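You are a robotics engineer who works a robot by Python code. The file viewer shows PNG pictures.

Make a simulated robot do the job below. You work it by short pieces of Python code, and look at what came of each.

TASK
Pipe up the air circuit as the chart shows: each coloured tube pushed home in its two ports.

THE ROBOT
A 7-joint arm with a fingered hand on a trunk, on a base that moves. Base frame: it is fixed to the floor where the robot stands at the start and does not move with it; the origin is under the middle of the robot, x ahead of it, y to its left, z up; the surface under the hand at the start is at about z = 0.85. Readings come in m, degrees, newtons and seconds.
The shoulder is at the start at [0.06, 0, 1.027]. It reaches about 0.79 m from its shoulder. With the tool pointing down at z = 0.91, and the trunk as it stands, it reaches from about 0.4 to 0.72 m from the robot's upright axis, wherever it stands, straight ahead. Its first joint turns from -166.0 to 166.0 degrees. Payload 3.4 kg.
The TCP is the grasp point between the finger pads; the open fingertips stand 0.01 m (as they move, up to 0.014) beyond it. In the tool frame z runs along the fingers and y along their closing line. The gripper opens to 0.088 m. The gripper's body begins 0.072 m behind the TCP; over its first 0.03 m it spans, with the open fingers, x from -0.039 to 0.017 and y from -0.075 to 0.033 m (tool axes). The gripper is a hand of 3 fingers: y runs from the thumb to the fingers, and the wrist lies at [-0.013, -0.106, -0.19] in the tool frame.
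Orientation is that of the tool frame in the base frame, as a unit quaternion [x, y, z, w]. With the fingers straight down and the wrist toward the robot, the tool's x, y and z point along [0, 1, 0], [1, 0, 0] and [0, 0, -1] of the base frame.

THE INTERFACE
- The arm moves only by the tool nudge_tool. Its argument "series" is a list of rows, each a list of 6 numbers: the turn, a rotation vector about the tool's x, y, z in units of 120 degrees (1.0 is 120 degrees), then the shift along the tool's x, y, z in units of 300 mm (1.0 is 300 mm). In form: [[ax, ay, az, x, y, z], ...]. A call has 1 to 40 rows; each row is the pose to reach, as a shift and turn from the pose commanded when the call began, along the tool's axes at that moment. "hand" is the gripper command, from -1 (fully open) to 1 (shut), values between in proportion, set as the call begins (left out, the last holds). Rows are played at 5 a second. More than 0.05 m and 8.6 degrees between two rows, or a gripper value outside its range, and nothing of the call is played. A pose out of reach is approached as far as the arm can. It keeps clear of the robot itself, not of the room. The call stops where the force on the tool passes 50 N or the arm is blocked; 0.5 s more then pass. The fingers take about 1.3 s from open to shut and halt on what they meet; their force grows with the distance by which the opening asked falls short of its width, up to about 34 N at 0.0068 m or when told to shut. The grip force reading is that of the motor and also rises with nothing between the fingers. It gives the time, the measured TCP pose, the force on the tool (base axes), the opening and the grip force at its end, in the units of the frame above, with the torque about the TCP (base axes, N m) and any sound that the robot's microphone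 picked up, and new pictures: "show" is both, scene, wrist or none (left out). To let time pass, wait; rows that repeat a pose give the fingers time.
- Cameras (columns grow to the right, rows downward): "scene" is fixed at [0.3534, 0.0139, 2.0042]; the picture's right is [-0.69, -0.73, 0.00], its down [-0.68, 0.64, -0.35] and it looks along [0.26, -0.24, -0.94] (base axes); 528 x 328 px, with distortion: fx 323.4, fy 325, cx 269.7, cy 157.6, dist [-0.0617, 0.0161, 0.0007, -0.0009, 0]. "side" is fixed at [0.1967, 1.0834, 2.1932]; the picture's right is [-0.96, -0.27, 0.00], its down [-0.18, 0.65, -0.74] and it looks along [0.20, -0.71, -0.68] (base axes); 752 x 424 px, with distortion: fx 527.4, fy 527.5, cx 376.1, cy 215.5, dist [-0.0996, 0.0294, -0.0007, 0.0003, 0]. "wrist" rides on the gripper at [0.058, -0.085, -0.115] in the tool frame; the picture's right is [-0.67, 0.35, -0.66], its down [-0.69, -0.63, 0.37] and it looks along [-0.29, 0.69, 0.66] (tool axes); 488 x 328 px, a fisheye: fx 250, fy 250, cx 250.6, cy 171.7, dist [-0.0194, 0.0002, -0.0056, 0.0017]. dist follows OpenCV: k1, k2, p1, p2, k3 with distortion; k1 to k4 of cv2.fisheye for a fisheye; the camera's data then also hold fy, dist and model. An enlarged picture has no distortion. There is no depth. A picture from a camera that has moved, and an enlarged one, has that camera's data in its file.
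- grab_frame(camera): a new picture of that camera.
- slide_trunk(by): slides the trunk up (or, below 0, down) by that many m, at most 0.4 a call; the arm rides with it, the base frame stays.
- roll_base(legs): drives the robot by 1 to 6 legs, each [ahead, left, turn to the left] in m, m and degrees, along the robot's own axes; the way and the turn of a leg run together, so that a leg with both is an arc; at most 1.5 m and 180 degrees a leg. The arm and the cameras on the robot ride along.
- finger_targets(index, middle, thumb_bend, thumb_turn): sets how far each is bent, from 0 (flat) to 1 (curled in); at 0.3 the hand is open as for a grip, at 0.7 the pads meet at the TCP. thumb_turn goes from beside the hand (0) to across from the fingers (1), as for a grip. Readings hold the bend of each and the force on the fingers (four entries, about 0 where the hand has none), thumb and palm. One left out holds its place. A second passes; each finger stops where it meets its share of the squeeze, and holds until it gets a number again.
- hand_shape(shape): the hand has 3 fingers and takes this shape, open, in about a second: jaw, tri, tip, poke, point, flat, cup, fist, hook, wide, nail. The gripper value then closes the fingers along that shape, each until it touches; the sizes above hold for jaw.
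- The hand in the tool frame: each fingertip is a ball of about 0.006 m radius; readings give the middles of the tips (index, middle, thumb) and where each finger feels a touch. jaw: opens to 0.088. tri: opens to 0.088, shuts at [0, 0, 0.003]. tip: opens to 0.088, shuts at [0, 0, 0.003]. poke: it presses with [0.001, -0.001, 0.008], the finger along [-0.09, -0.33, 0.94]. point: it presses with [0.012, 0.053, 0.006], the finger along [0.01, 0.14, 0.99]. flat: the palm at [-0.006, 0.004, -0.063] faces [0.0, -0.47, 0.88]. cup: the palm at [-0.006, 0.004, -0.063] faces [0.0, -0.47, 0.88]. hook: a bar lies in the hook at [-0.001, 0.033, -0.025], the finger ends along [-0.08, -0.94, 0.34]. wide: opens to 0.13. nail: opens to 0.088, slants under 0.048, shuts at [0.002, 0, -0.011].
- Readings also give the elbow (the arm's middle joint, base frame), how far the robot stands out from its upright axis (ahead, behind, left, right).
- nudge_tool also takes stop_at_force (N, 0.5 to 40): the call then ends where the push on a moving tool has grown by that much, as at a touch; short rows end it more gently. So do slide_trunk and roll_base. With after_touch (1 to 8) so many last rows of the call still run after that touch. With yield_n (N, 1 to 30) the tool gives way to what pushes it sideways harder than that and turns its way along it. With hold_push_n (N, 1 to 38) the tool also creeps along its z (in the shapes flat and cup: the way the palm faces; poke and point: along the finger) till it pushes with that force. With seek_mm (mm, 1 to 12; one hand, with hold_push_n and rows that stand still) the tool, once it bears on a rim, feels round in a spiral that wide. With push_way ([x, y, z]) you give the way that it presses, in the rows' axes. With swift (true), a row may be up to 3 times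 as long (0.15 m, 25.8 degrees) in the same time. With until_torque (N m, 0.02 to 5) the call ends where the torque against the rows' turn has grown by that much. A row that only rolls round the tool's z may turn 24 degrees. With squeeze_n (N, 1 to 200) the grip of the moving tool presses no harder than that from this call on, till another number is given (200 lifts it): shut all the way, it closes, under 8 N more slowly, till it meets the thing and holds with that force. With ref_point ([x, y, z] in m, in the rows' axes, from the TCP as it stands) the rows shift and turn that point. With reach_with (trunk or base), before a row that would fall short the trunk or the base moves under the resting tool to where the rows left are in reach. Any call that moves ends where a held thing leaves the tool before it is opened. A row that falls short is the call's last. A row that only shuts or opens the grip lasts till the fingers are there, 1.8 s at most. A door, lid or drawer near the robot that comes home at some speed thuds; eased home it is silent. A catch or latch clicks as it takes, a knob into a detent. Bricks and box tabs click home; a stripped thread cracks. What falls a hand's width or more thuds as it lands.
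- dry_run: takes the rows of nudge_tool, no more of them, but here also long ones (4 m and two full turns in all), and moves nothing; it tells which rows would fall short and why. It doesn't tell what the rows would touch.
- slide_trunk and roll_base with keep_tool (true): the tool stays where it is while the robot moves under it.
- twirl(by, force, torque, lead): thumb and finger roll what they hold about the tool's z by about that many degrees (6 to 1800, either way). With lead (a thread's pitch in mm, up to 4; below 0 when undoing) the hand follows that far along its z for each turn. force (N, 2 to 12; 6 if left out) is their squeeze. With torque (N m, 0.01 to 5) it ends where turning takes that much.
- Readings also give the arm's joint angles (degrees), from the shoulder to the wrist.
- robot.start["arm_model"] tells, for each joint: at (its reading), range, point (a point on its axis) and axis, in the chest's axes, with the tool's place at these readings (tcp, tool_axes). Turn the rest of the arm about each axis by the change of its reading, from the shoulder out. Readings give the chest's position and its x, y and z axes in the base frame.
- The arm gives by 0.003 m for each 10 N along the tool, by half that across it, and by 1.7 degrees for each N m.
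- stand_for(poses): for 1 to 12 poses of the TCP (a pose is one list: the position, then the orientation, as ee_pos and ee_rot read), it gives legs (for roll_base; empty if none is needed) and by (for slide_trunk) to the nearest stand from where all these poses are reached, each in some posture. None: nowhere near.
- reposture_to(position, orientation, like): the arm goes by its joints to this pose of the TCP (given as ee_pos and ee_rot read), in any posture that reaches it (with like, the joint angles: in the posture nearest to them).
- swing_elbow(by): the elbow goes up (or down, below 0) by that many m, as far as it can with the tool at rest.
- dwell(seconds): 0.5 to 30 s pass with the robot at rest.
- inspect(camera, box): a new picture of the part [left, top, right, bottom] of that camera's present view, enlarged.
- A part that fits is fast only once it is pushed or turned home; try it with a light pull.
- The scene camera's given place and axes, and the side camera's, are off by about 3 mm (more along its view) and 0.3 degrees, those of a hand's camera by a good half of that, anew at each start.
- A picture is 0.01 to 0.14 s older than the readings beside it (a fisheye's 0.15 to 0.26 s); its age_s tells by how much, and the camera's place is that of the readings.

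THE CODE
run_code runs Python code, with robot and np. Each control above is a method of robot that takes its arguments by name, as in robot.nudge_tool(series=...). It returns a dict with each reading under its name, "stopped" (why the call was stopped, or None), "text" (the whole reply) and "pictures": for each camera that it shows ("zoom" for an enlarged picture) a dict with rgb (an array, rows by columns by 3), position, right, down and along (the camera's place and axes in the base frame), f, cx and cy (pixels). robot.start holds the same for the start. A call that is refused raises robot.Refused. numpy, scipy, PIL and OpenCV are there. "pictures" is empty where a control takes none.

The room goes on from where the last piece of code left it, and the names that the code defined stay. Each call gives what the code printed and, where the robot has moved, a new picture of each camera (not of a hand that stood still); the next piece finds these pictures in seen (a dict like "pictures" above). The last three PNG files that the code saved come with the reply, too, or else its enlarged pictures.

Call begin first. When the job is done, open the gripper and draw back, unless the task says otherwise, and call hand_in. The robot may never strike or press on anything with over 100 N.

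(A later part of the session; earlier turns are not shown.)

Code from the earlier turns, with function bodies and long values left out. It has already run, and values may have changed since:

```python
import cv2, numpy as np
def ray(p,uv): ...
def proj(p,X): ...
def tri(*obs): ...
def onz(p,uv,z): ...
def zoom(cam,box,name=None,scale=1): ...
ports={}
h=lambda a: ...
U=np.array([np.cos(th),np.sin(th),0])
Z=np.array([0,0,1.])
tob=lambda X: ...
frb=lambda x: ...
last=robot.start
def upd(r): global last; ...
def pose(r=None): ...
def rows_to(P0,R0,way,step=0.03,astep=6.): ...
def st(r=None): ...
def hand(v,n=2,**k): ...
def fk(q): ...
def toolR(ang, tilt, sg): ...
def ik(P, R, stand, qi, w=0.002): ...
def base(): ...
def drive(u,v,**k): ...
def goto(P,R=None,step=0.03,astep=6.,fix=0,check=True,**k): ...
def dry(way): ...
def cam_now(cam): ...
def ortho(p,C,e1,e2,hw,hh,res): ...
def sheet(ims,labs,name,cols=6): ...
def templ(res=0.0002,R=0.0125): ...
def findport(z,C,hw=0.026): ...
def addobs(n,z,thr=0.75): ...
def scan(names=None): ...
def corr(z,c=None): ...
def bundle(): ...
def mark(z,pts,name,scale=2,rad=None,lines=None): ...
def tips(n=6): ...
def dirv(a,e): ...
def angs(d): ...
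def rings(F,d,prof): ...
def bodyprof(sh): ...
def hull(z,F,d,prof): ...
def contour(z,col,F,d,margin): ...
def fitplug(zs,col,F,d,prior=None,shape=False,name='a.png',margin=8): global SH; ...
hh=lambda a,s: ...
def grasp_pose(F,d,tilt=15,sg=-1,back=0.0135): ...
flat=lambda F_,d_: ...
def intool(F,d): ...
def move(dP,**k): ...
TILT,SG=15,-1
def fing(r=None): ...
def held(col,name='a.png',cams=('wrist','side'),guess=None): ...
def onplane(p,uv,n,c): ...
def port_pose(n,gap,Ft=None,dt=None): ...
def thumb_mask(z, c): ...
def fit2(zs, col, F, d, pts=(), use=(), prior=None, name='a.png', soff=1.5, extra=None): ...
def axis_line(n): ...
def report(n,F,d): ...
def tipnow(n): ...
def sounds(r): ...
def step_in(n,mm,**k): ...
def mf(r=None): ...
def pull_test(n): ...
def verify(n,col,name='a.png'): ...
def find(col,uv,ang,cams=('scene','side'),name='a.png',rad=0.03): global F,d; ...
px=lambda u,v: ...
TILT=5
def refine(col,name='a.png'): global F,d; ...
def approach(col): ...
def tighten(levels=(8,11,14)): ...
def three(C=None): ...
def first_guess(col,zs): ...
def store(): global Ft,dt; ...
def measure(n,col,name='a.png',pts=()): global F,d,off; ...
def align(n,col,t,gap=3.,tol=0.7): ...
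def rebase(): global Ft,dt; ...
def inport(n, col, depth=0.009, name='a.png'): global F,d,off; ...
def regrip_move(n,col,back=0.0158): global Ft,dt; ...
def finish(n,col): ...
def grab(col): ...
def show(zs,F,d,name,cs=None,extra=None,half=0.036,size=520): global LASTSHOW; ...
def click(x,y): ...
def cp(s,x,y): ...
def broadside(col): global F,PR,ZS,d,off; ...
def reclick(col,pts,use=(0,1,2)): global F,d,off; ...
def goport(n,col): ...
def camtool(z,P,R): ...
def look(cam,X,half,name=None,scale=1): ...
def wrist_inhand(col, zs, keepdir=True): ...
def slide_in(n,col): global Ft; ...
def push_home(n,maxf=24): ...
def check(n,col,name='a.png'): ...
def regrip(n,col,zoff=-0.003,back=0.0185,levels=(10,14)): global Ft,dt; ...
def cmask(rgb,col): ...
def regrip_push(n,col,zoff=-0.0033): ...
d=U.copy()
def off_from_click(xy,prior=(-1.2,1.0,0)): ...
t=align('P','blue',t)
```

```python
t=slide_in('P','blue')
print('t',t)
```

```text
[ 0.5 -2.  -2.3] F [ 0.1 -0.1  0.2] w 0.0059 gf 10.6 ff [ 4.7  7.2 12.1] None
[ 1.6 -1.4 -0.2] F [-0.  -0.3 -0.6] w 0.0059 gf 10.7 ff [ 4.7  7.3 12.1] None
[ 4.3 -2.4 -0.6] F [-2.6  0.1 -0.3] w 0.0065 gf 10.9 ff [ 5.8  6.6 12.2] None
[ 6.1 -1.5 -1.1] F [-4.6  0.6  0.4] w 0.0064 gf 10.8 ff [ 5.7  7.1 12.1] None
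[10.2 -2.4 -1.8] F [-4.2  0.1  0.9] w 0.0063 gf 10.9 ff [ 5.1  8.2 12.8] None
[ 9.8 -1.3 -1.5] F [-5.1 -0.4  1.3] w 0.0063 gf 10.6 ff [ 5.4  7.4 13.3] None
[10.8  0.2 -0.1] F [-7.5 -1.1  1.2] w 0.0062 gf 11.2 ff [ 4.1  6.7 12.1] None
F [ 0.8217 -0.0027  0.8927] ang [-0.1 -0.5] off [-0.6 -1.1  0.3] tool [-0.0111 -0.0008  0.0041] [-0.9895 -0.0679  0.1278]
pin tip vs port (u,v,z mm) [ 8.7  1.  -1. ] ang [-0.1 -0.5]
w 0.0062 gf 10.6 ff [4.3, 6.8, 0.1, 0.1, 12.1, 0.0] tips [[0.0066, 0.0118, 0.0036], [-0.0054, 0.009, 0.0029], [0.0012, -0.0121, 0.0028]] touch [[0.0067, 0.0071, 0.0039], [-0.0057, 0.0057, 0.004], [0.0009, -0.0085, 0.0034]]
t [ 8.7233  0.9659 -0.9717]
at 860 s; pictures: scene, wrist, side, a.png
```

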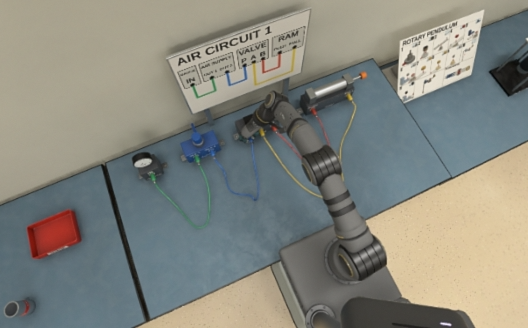

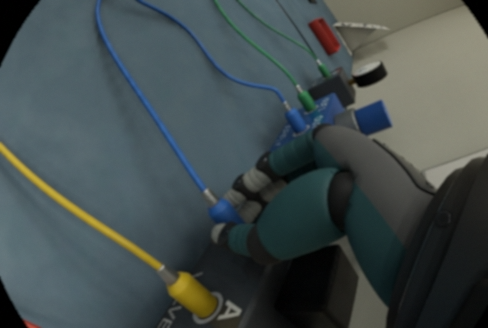

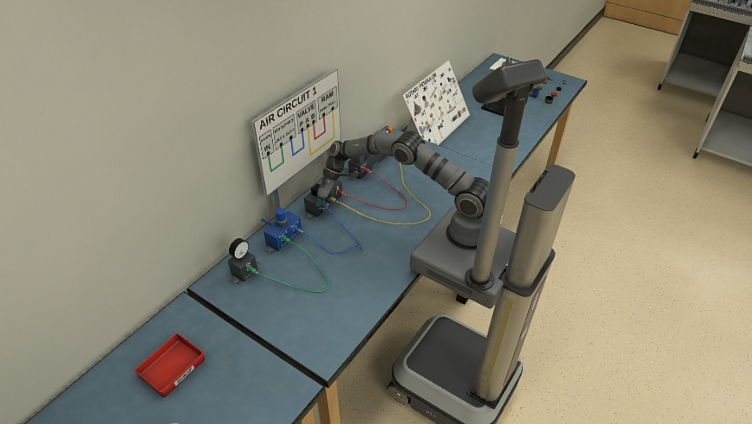

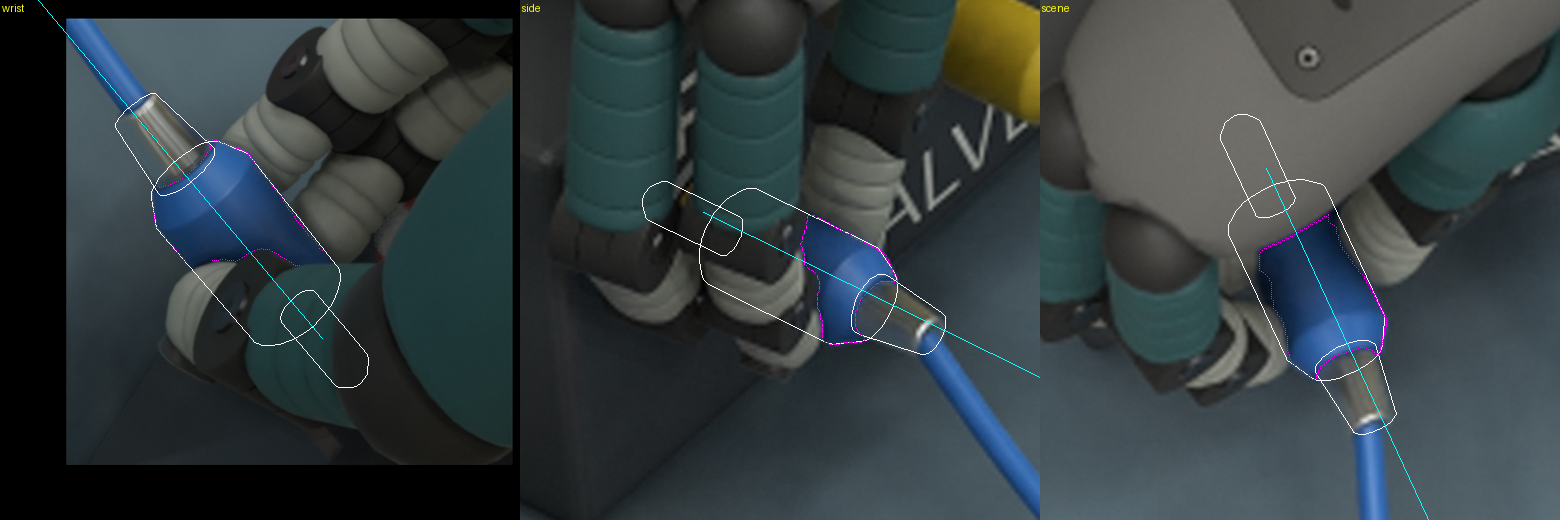

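```python
if t[0]>6.5 and np.hypot(t[1],t[2])<1.6:
    ok=regrip_push('P','blue')
    print('ok',ok)
```

```text
[ 9.  -1.1 -1.9] F [-4.  -0.6  1.1] w 0.0061 gf 11.0 ff [ 4.4  7.9 12.3] None
[ 7.8 -1.5 -1.5] F [-1.7 -0.6  0.9] w 0.0064 gf 11.2 ff [ 4.8  8.  12.9] None
F [ 0.822  -0.0041  0.8927] ang [0.9 1.4] off [-0.7  0.6 -0.4] tool [-0.0125 -0.0014  0.0026] [-0.9938 -0.0519  0.0983]
pin tip vs port (u,v,z mm) [ 9.  -0.3 -0.5] ang [0.9 1.4]
  regrip err [-5.9823  0.7023 -1.8438]
F [ 0.822  -0.0039  0.8925] ang [1.1 0.8] off [-0.5 -0.2  0.2] tool [-0.0177 -0.0032  0.0024] [-0.993  -0.0474  0.1085]
pin tip vs port (u,v,z mm) [ 9.   0.  -0.8] ang [1.1 0.8]
  regrip err [-0.7032 -0.8768 -0.8344]
F [ 0.822  -0.004   0.8925] ang [1.1 0.7] off [-0.1  0.1  0.5] tool [-0.0188 -0.002   0.002 ] [-0.9928 -0.0483  0.1094]
pin tip vs port (u,v,z mm) [ 9.  -0.  -0.8] ang [1.1 0.7]
  regrip err [ 0.2802  0.446  -0.2107]
w 0.0098 gf 5.0 ff [2.3, 2.9, 0.0, 0.0, 4.9, 0.1] tips [[0.007, 0.0098, 0.0025], [-0.0071, 0.0099, 0.003], [0.0001, -0.0136, 0.002]] touch [[0.0044, 0.006, 0.0033], [-0.0063, 0.0059, 0.0023], [0.0006, -0.0083, 0.0026]]
w 0.0081 gf 14.1 ff [5.9, 7.5, 0.1, 0.1, 12.9, 0.0] tips [[0.0065, 0.0084, 0.0026], [-0.0072, 0.0086, 0.0038], [-0.0008, -0.0117, 0.002]] touch [[0.0047, 0.0061, 0.0028], [-0.008, 0.0062, 0.0029], [-0.0001, -0.0082, 0.0039]]
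t 870.3 uvz [ 0.8026 -0.0033  0.8918] F(uvz) [-1.2 -0.5  0.3] w 0.0081 gf 14.1 stop None
[10.5  1.8  0.3] F [-4.9 -0.3 -0.1] w 0.0077 gf 14.9 ff [ 7.   6.7 13.4] None
[12.   0.6 -1.3] F [-7.2 -0.   0.8] w 0.0074 gf 13.9 ff [ 7.8  7.2 13.4] None
[12.3  0.2 -1.6] F [-9.7  0.7  1.4] w 0.0073 gf 14.0 ff [ 8.5  7.5 13.3] None
[12.2  1.1 -0.2] F [-12.9  -0.3   0.2] w 0.0073 gf 13.4 ff [ 8.8  7.3 14.4] None
[14.1  0.4 -1.9] F [-14.   -1.2   0.9] w 0.0073 gf 13.8 ff [ 7.5  6.8 14.9] None
[16.9  0.5 -2.1] F [-11.2  -0.7   0.8] w 0.0073 gf 14.5 ff [ 7.   7.  14.7] None
  >> ['heard: snap']
[16.7  1.  -1.1] F [-10.9  -1.    0.1] w 0.0073 gf 13.7 ff [ 7.   7.2 14.6] None
snap True
w 0.0073 gf 13.7 ff [7.0, 7.2, 0.0, 0.0, 14.6, 0.1] tips [[0.0086, 0.0093, 0.0038], [-0.0072, 0.0088, 0.0038], [0.0014, -0.0121, 0.0025]] touch [[0.0071, 0.0063, 0.0033], [-0.0065, 0.0062, 0.0029], [0.0009, -0.0083, 0.0028]]
ok True
at 877 s; pictures: scene, wrist, side, b.png, a.png
```

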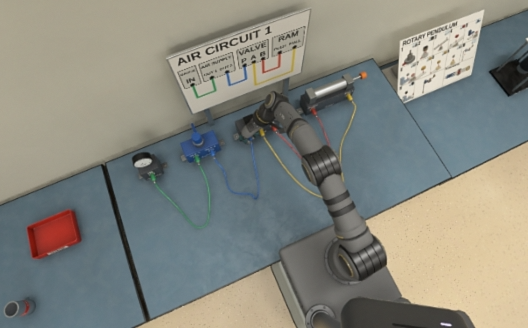

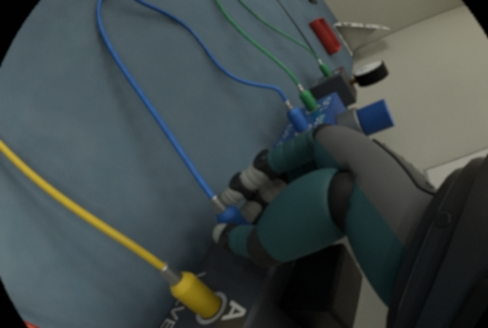

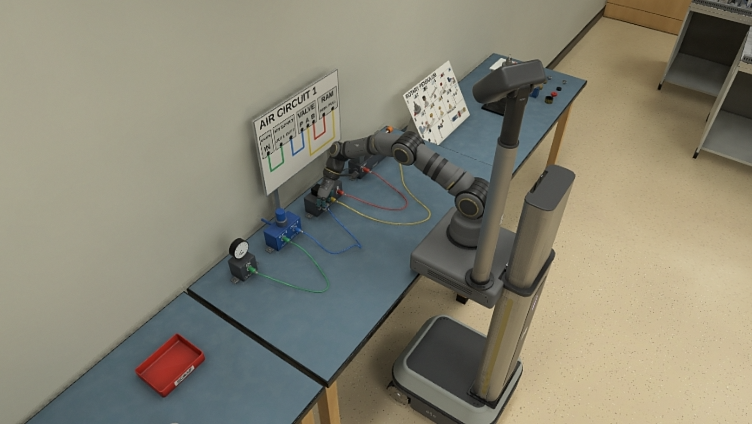

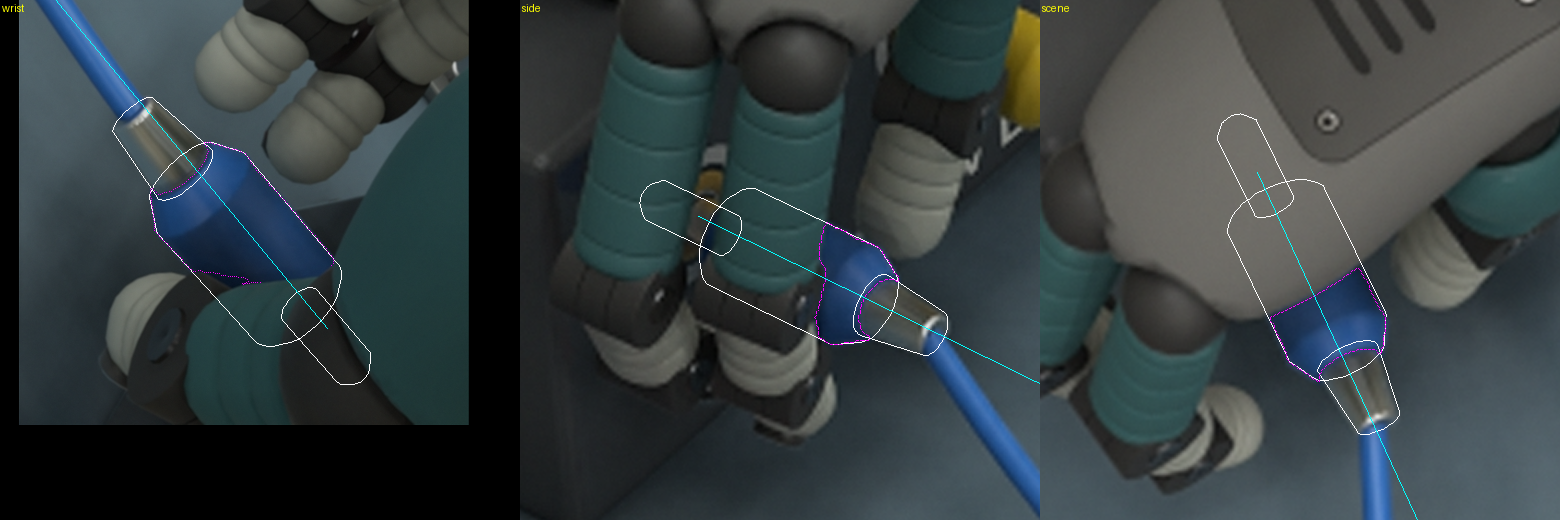

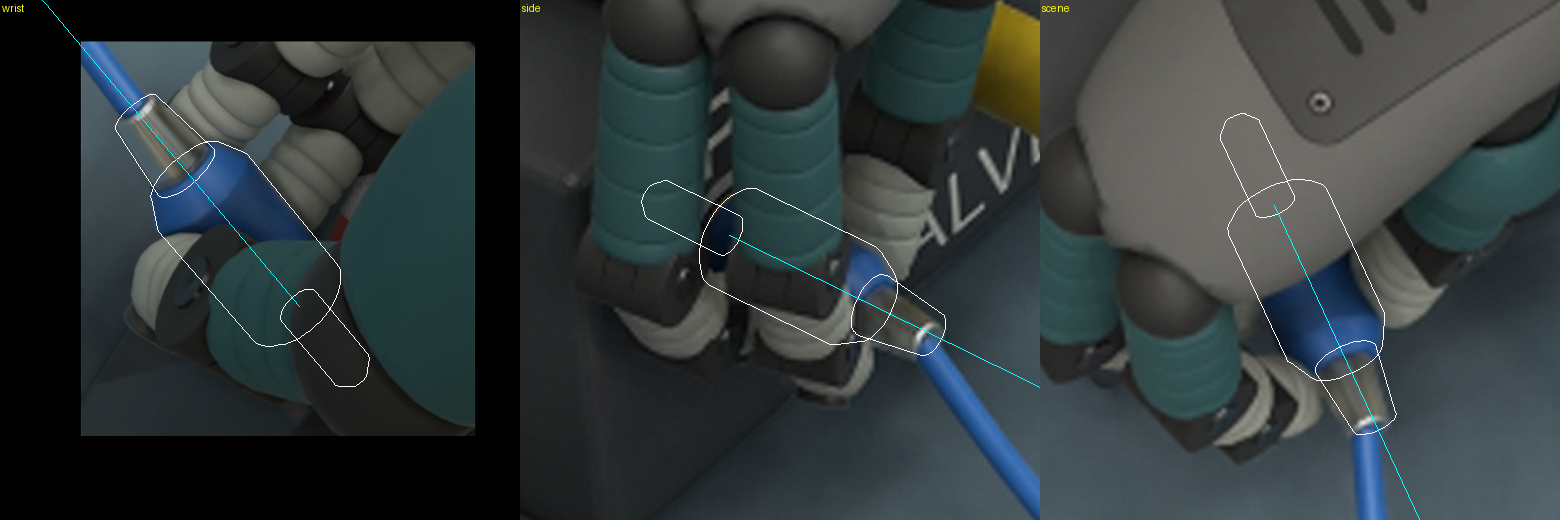

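```python
zs=finish('P','blue')
```

```text
[16.4  0.7 -0.5] F [-9.9 -0.4 -0.1] w 0.0073 gf 13.9 ff [ 6.8  7.6 14.1] None
[16.3  0.5 -0.4] F [-4.7 -0.5  0.9] w 0.0074 gf 13.7 ff [ 5.6  7.7 14.7] None
[15.9  0.4 -0.6] F [-1.8 -1.7  0.6] w 0.0074 gf 13.8 ff [ 5.2  7.3 14.7] None
[15.8  1.9 -1.1] F [-0.5 -1.9  1.1] w 0.0078 gf 13.7 ff [ 4.8  6.5 14.2] None
[15.5  2.1 -1.1] F [ 1.7 -2.4 -0.2] w 0.0077 gf 14.0 ff [ 4.7  6.4 14.1] None
[14.3  1.1 -1.7] F [ 3.  -0.9  0.2] w 0.0082 gf 14.2 ff [ 6.5  6.7 13.8] None
[14.3  1.1 -1.7] F [ 2.7 -1.   0.2] w 0.0082 gf 14.1 ff [ 6.6  6.8 13.7] None
t 885.7 uvz [ 0.8065 -0.0024  0.8923] F(uvz) [-0.1 -0.3  0.1] w 0.026 gf 0.1 stop None
t 890.6 uvz [ 0.7623 -0.0029  0.9539] F(uvz) [-0.5  1.2  0.1] w 0.0284 gf 0.0 stop None
at 891 s; pictures: scene, wrist, side, a.png
```

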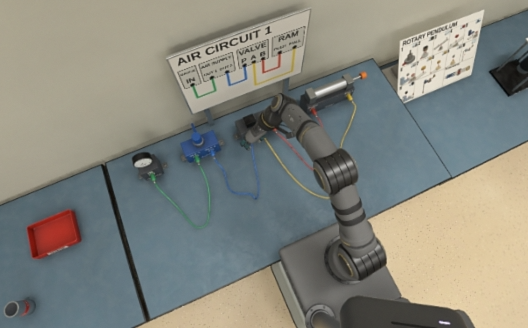

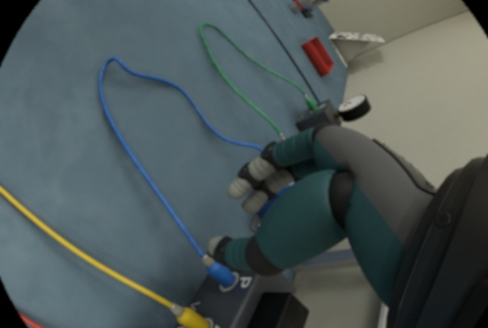

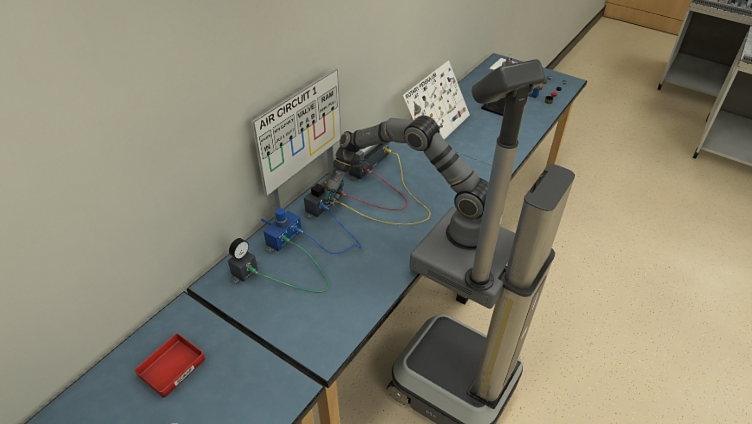

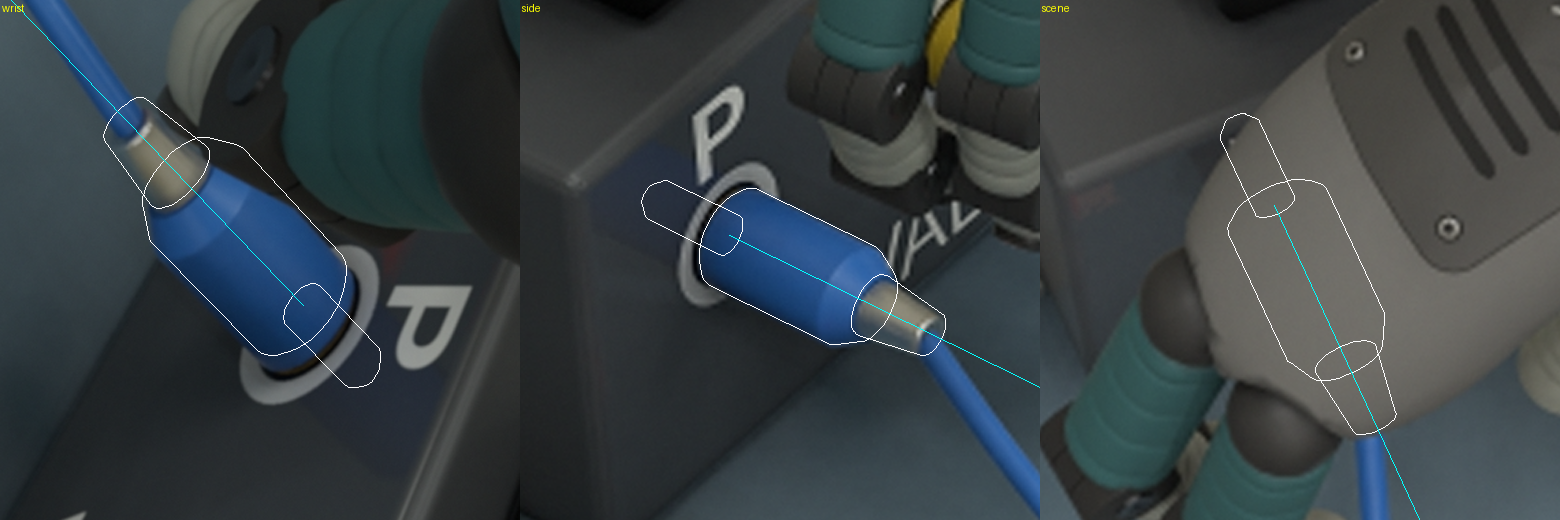

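```python
goto(frb([0.68,0.0,1.05]),toolR(0,TILT,SG),step=0.02)
hand(-1,6)
drive(0.0,-0.12)
st()
```

```text
base [-0.0044 -0.1184  0.79  ] None
t 897.2 uvz [0.4557 0.0013 1.0484] F(uvz) [ 0.9 -0.5  0.6] w 0.0857 gf 0.0 stop None
at 897 s; pictures: scene, wrist, side
```

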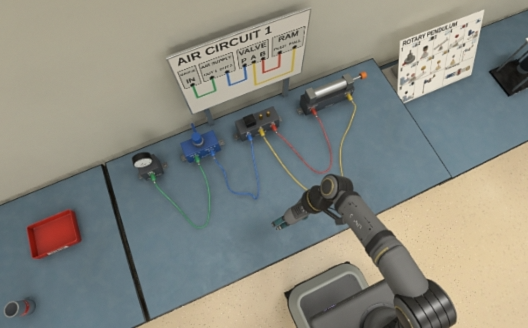

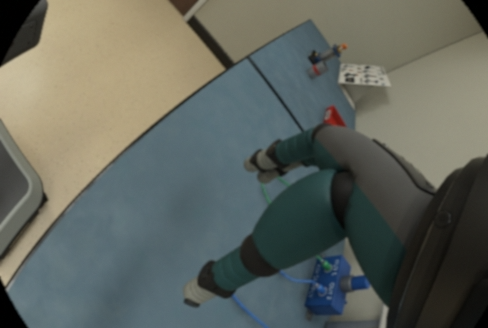

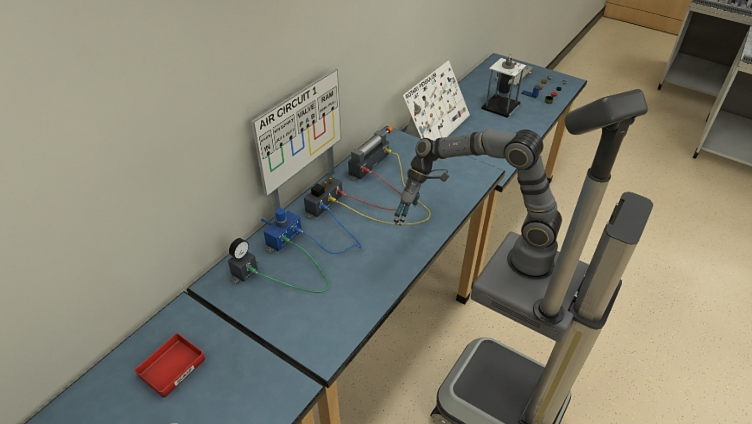

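```python
from PIL import Image, ImageDraw
import cv2
def cam_proj(c,P):
    q=np.array(P)-np.array(c['position'])
    x,y,z=q@np.array(c['right']),q@np.array(c['down']),q@np.array(c['along'])
    xn,yn=x/z,y/z
    k=c.get('dist',[0,0,0,0,0]); r2=xn*xn+yn*yn
    s=1+k[0]*r2+k[1]*r2*r2
    return c['cx']+c['f']*xn*s, c['cy']+c.get('fy',c['f'])*yn*s
tiles={'side':[],'scene':[]}
order=['IN','OUT1','OUT2','P','A','B','PUSH','PULL']
for cam,h in (('side',20),('scene',16)):
    c=seen[cam]
    for n in order:
        P=np.array(ports[n])
        if abs(P[0]-0.827)<0.004 and False: pass
        x,y=cam_proj(c,P-0.008*np.array(U))
        r=robot.inspect(camera=cam,box=[int(x-h),int(y-h),int(x+h),int(y+h)])
        im=Image.fromarray(np.array(r['pictures']['zoom']['rgb']).astype(np.uint8)).resize((390,390),Image.LANCZOS)
        ImageDraw.Draw(im).text((4,4),n,fill=(255,255,0))
        tiles[cam].append(im)
    W=Image.new('RGB',(390*4,390*2))
    for i,im in enumerate(tiles[cam]): W.paste(im,(390*(i%4),390*(i//4)))
    W.save(f'final_{cam}.png')
r=robot.inspect(camera='scene',box=[120,0,390,240])
Image.fromarray(np.array(r['pictures']['zoom']['rgb']).astype(np.uint8)).resize((1080,960),Image.LANCZOS).save('final_all.png')
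```

```text
at 897 s; pictures: final_side.png, final_scene.png, final_all.png
```

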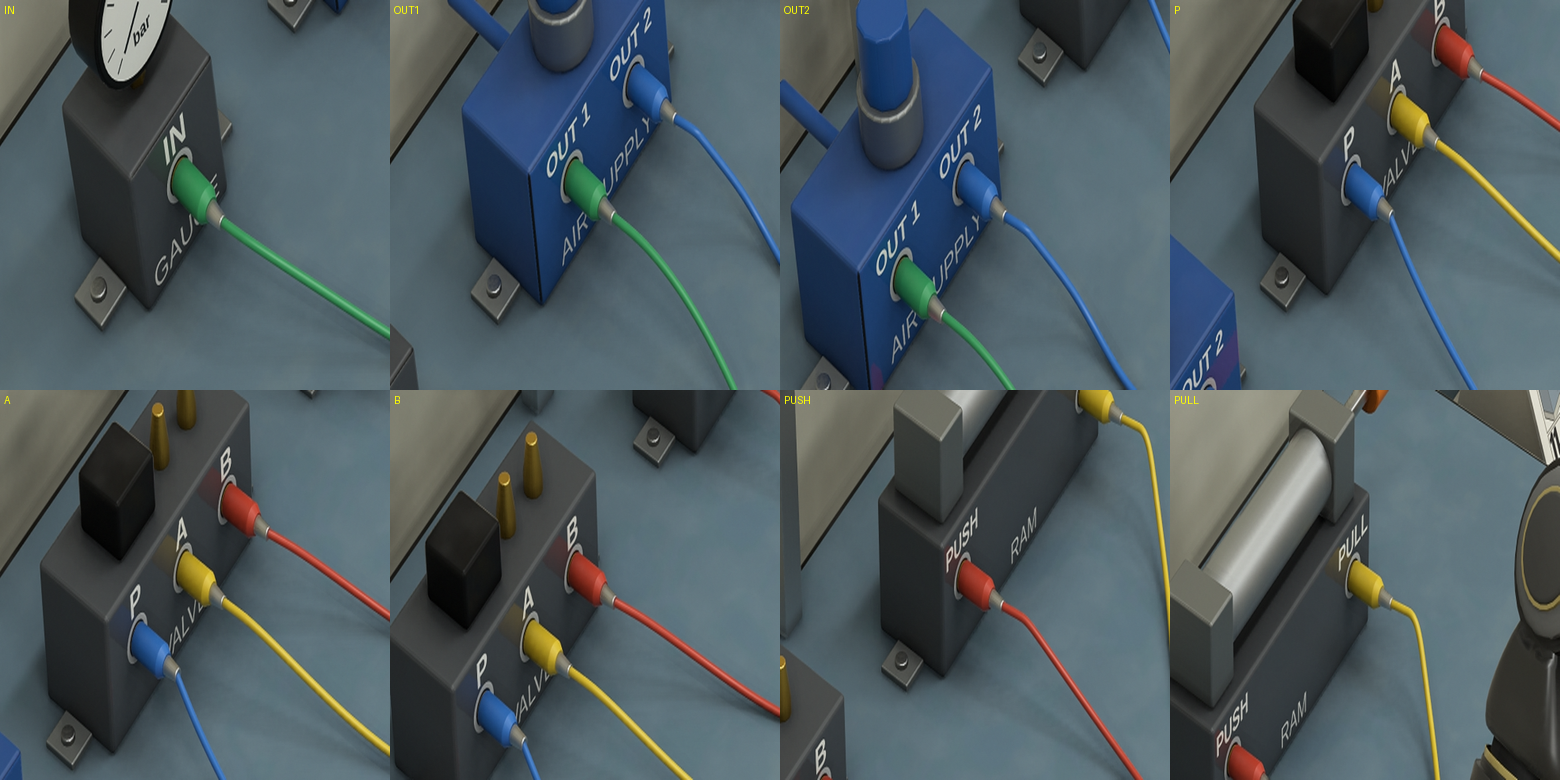

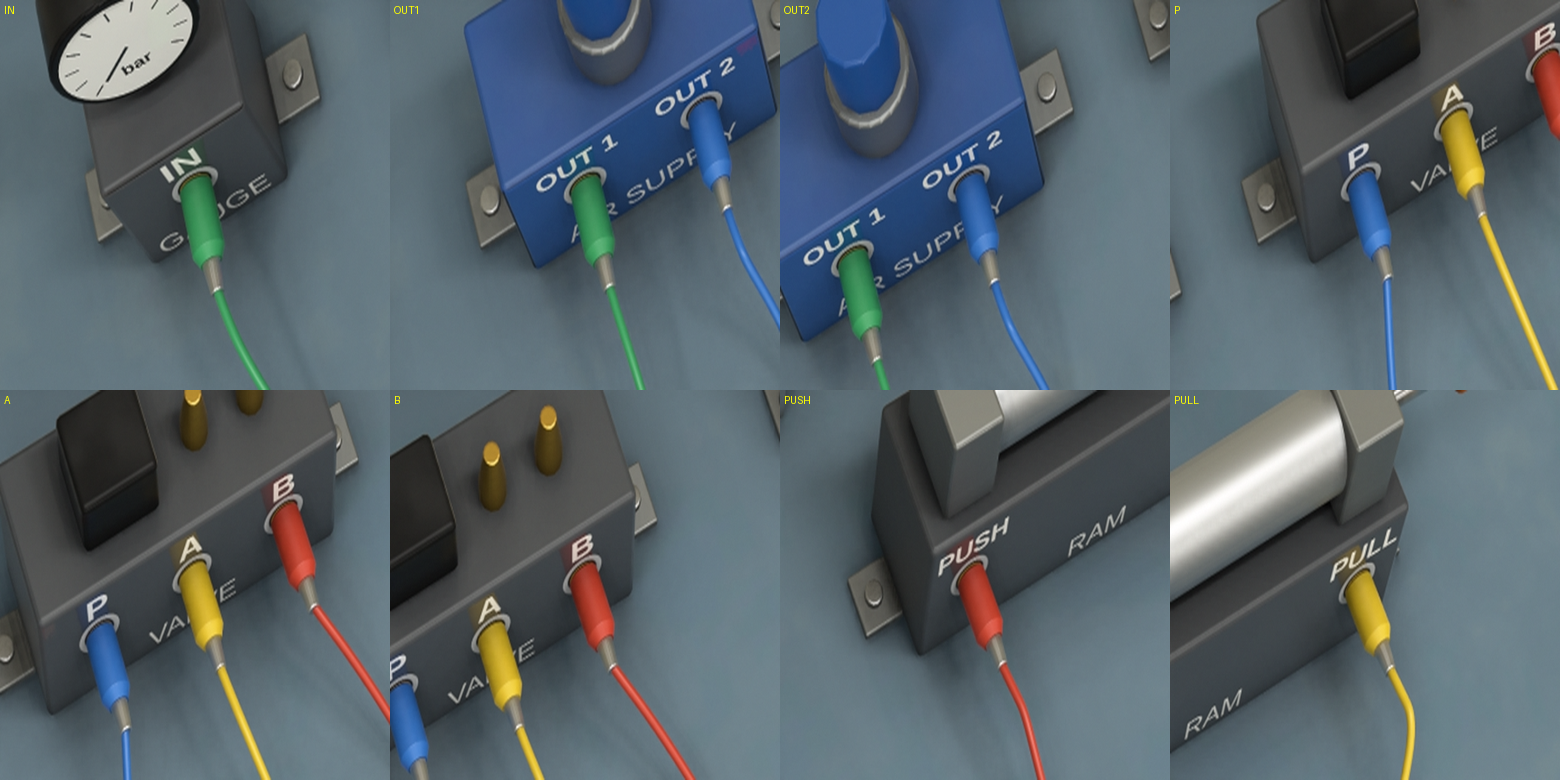

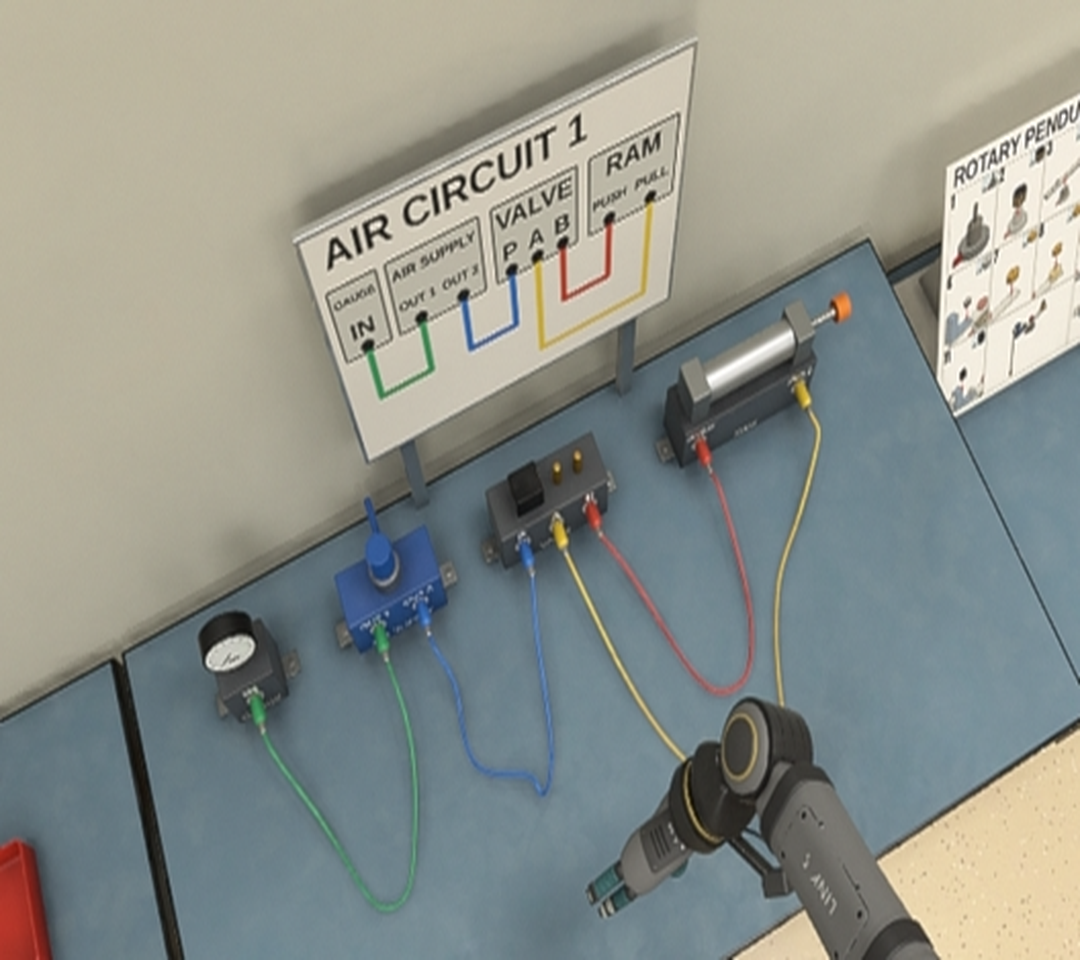

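```python
upd(robot.dwell(seconds=3))
for n,col in (('IN','green'),('OUT1','green'),('P','blue'),('A','yellow'),('B','red'),('PUSH','red'),('PULL','yellow')):
    try:
        print(n, end=' '); check(n,col,'a.png')
    except Exception as e: print('err',e)
a=robot.inspect(camera='side',box=[290,195,380,275])['pictures']['zoom']['rgb']
b=robot.inspect(camera='scene',box=[205,140,275,210])['pictures']['zoom']['rgb']
A_=Image.fromarray(np.array(a).astype(np.uint8)); B_=Image.fromarray(np.array(b).astype(np.uint8))
A_=A_.resize((int(A_.width*600/A_.height),600)); B_=B_.resize((int(B_.width*600/B_.height),600))
W=Image.new('RGB',(A_.width+B_.width,600)); W.paste(A_,(0,0)); W.paste(B_,(A_.width,0)); W.save('blue.png')
```

```text
IN IN body front vs face (mm) [-0.5 -0.  -0.1] [0.1 0.5]
OUT1 OUT1 body front vs face (mm) [-0.4  0.1  0.1] [-0.   0.3]
P P body front vs face (mm) [-0.1  0.2  0.2] [-0.4  0.2]
A A body front vs face (mm) [ 0.2 -0.   0.4] [0.4 0.3]
B B body front vs face (mm) [ 0.4 -0.4 -0.1] [0.6 0.5]
PUSH PUSH body front vs face (mm) [ 0.1 -0.4 -0.2] [0.8 0.3]
PULL PULL body front vs face (mm) [ 0.6 -0.3 -0.2] [0.3 0.5]
at 900 s; pictures: scene, wrist, side, a.png
```

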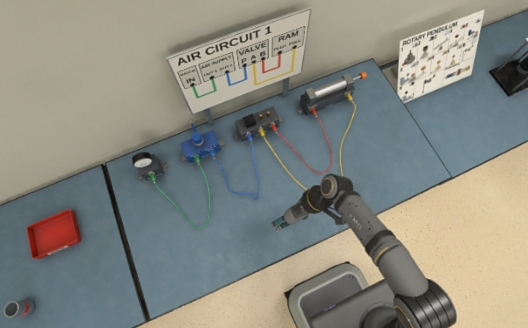

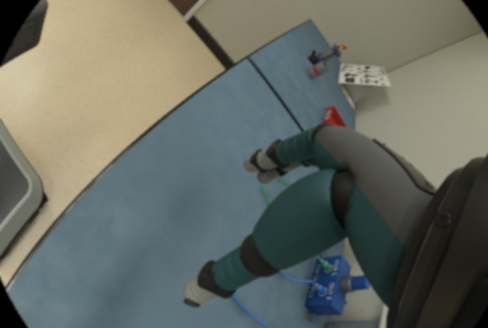

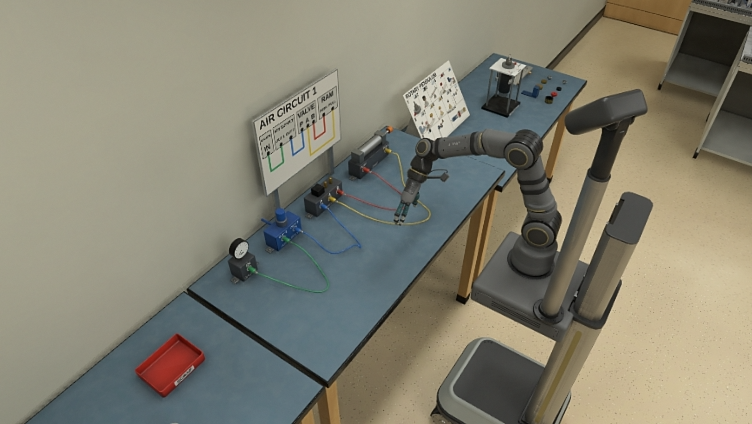

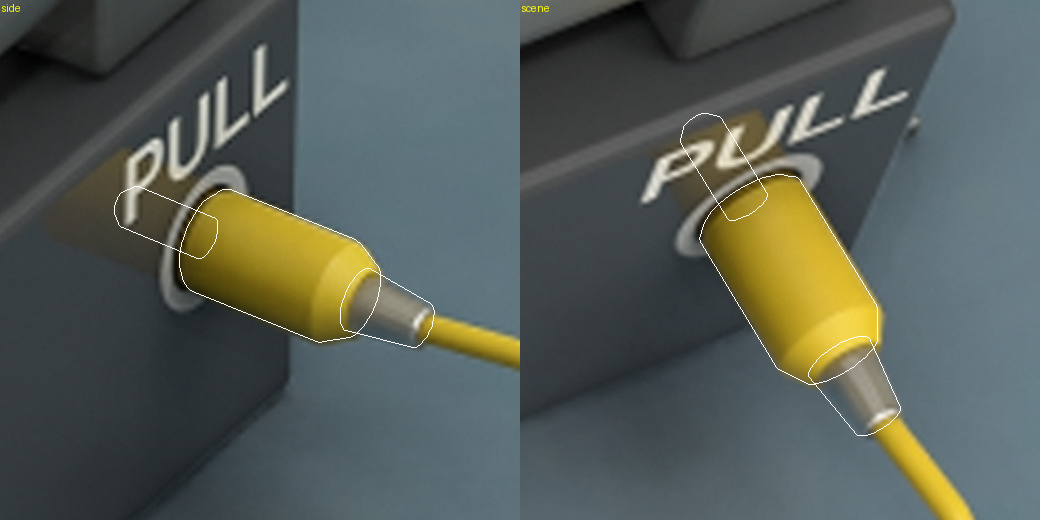

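View blue.png

```text
The path blue.png is not an absolute path, it should start with `/`. Maybe you meant /blue.png?
```

```python
W.save('blue2.png')
```

```text
at 900 s; pictures: none, as the robot has not moved
```

```python
a=robot.inspect(camera='side',box=[290,195,380,275])
b=robot.inspect(camera='scene',box=[205,140,275,210])
A_=Image.fromarray(np.array(a['pictures']['zoom']['rgb']).astype(np.uint8)); B_=Image.fromarray(np.array(b['pictures']['zoom']['rgb']).astype(np.uint8))
A_=A_.resize((int(A_.width*520/A_.height),520)); B_=B_.resize((int(B_.width*520/B_.height),520))
W2=Image.new('RGB',(A_.width+B_.width,520)); W2.paste(A_,(0,0)); W2.paste(B_,(A_.width,0)); W2.save('b.png'); print(W2.size)
import os; print(os.getcwd())
```

```text
(1765, 520)
/workdir/runs/start0
at 900 s; pictures: b.png
```

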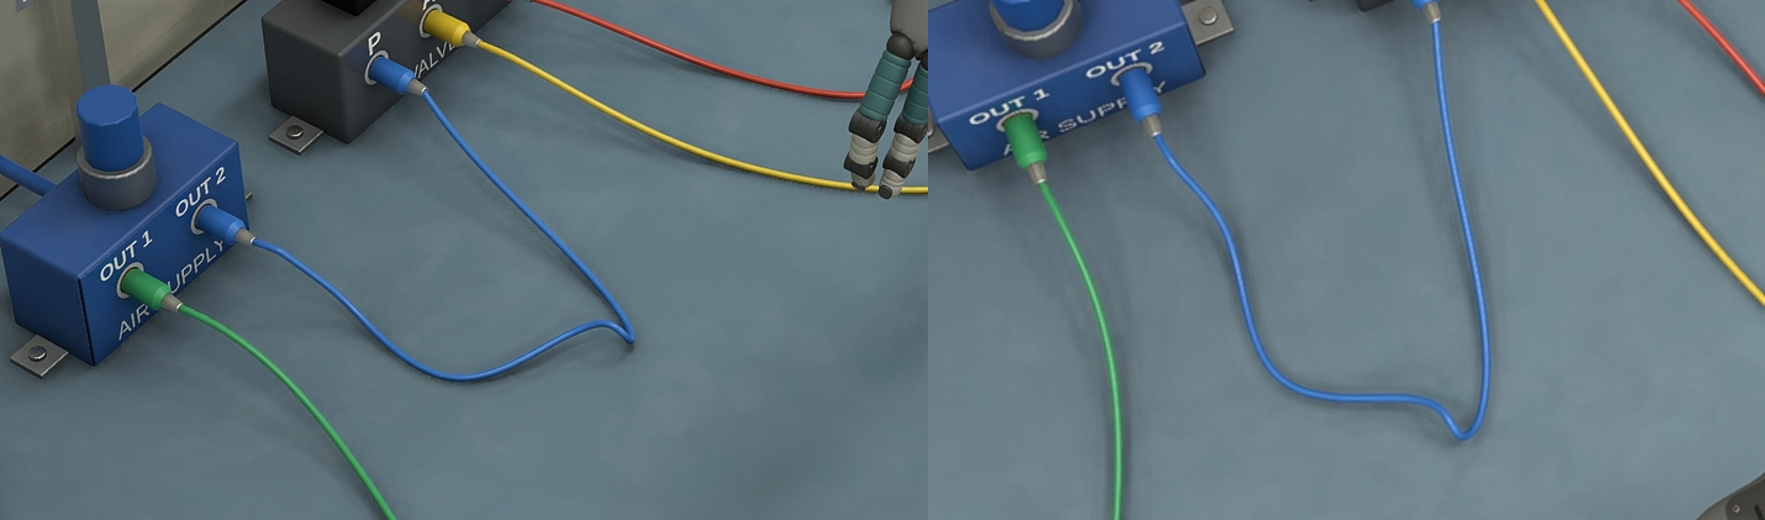

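Request:
hand_in()

```text
Handed in.
```

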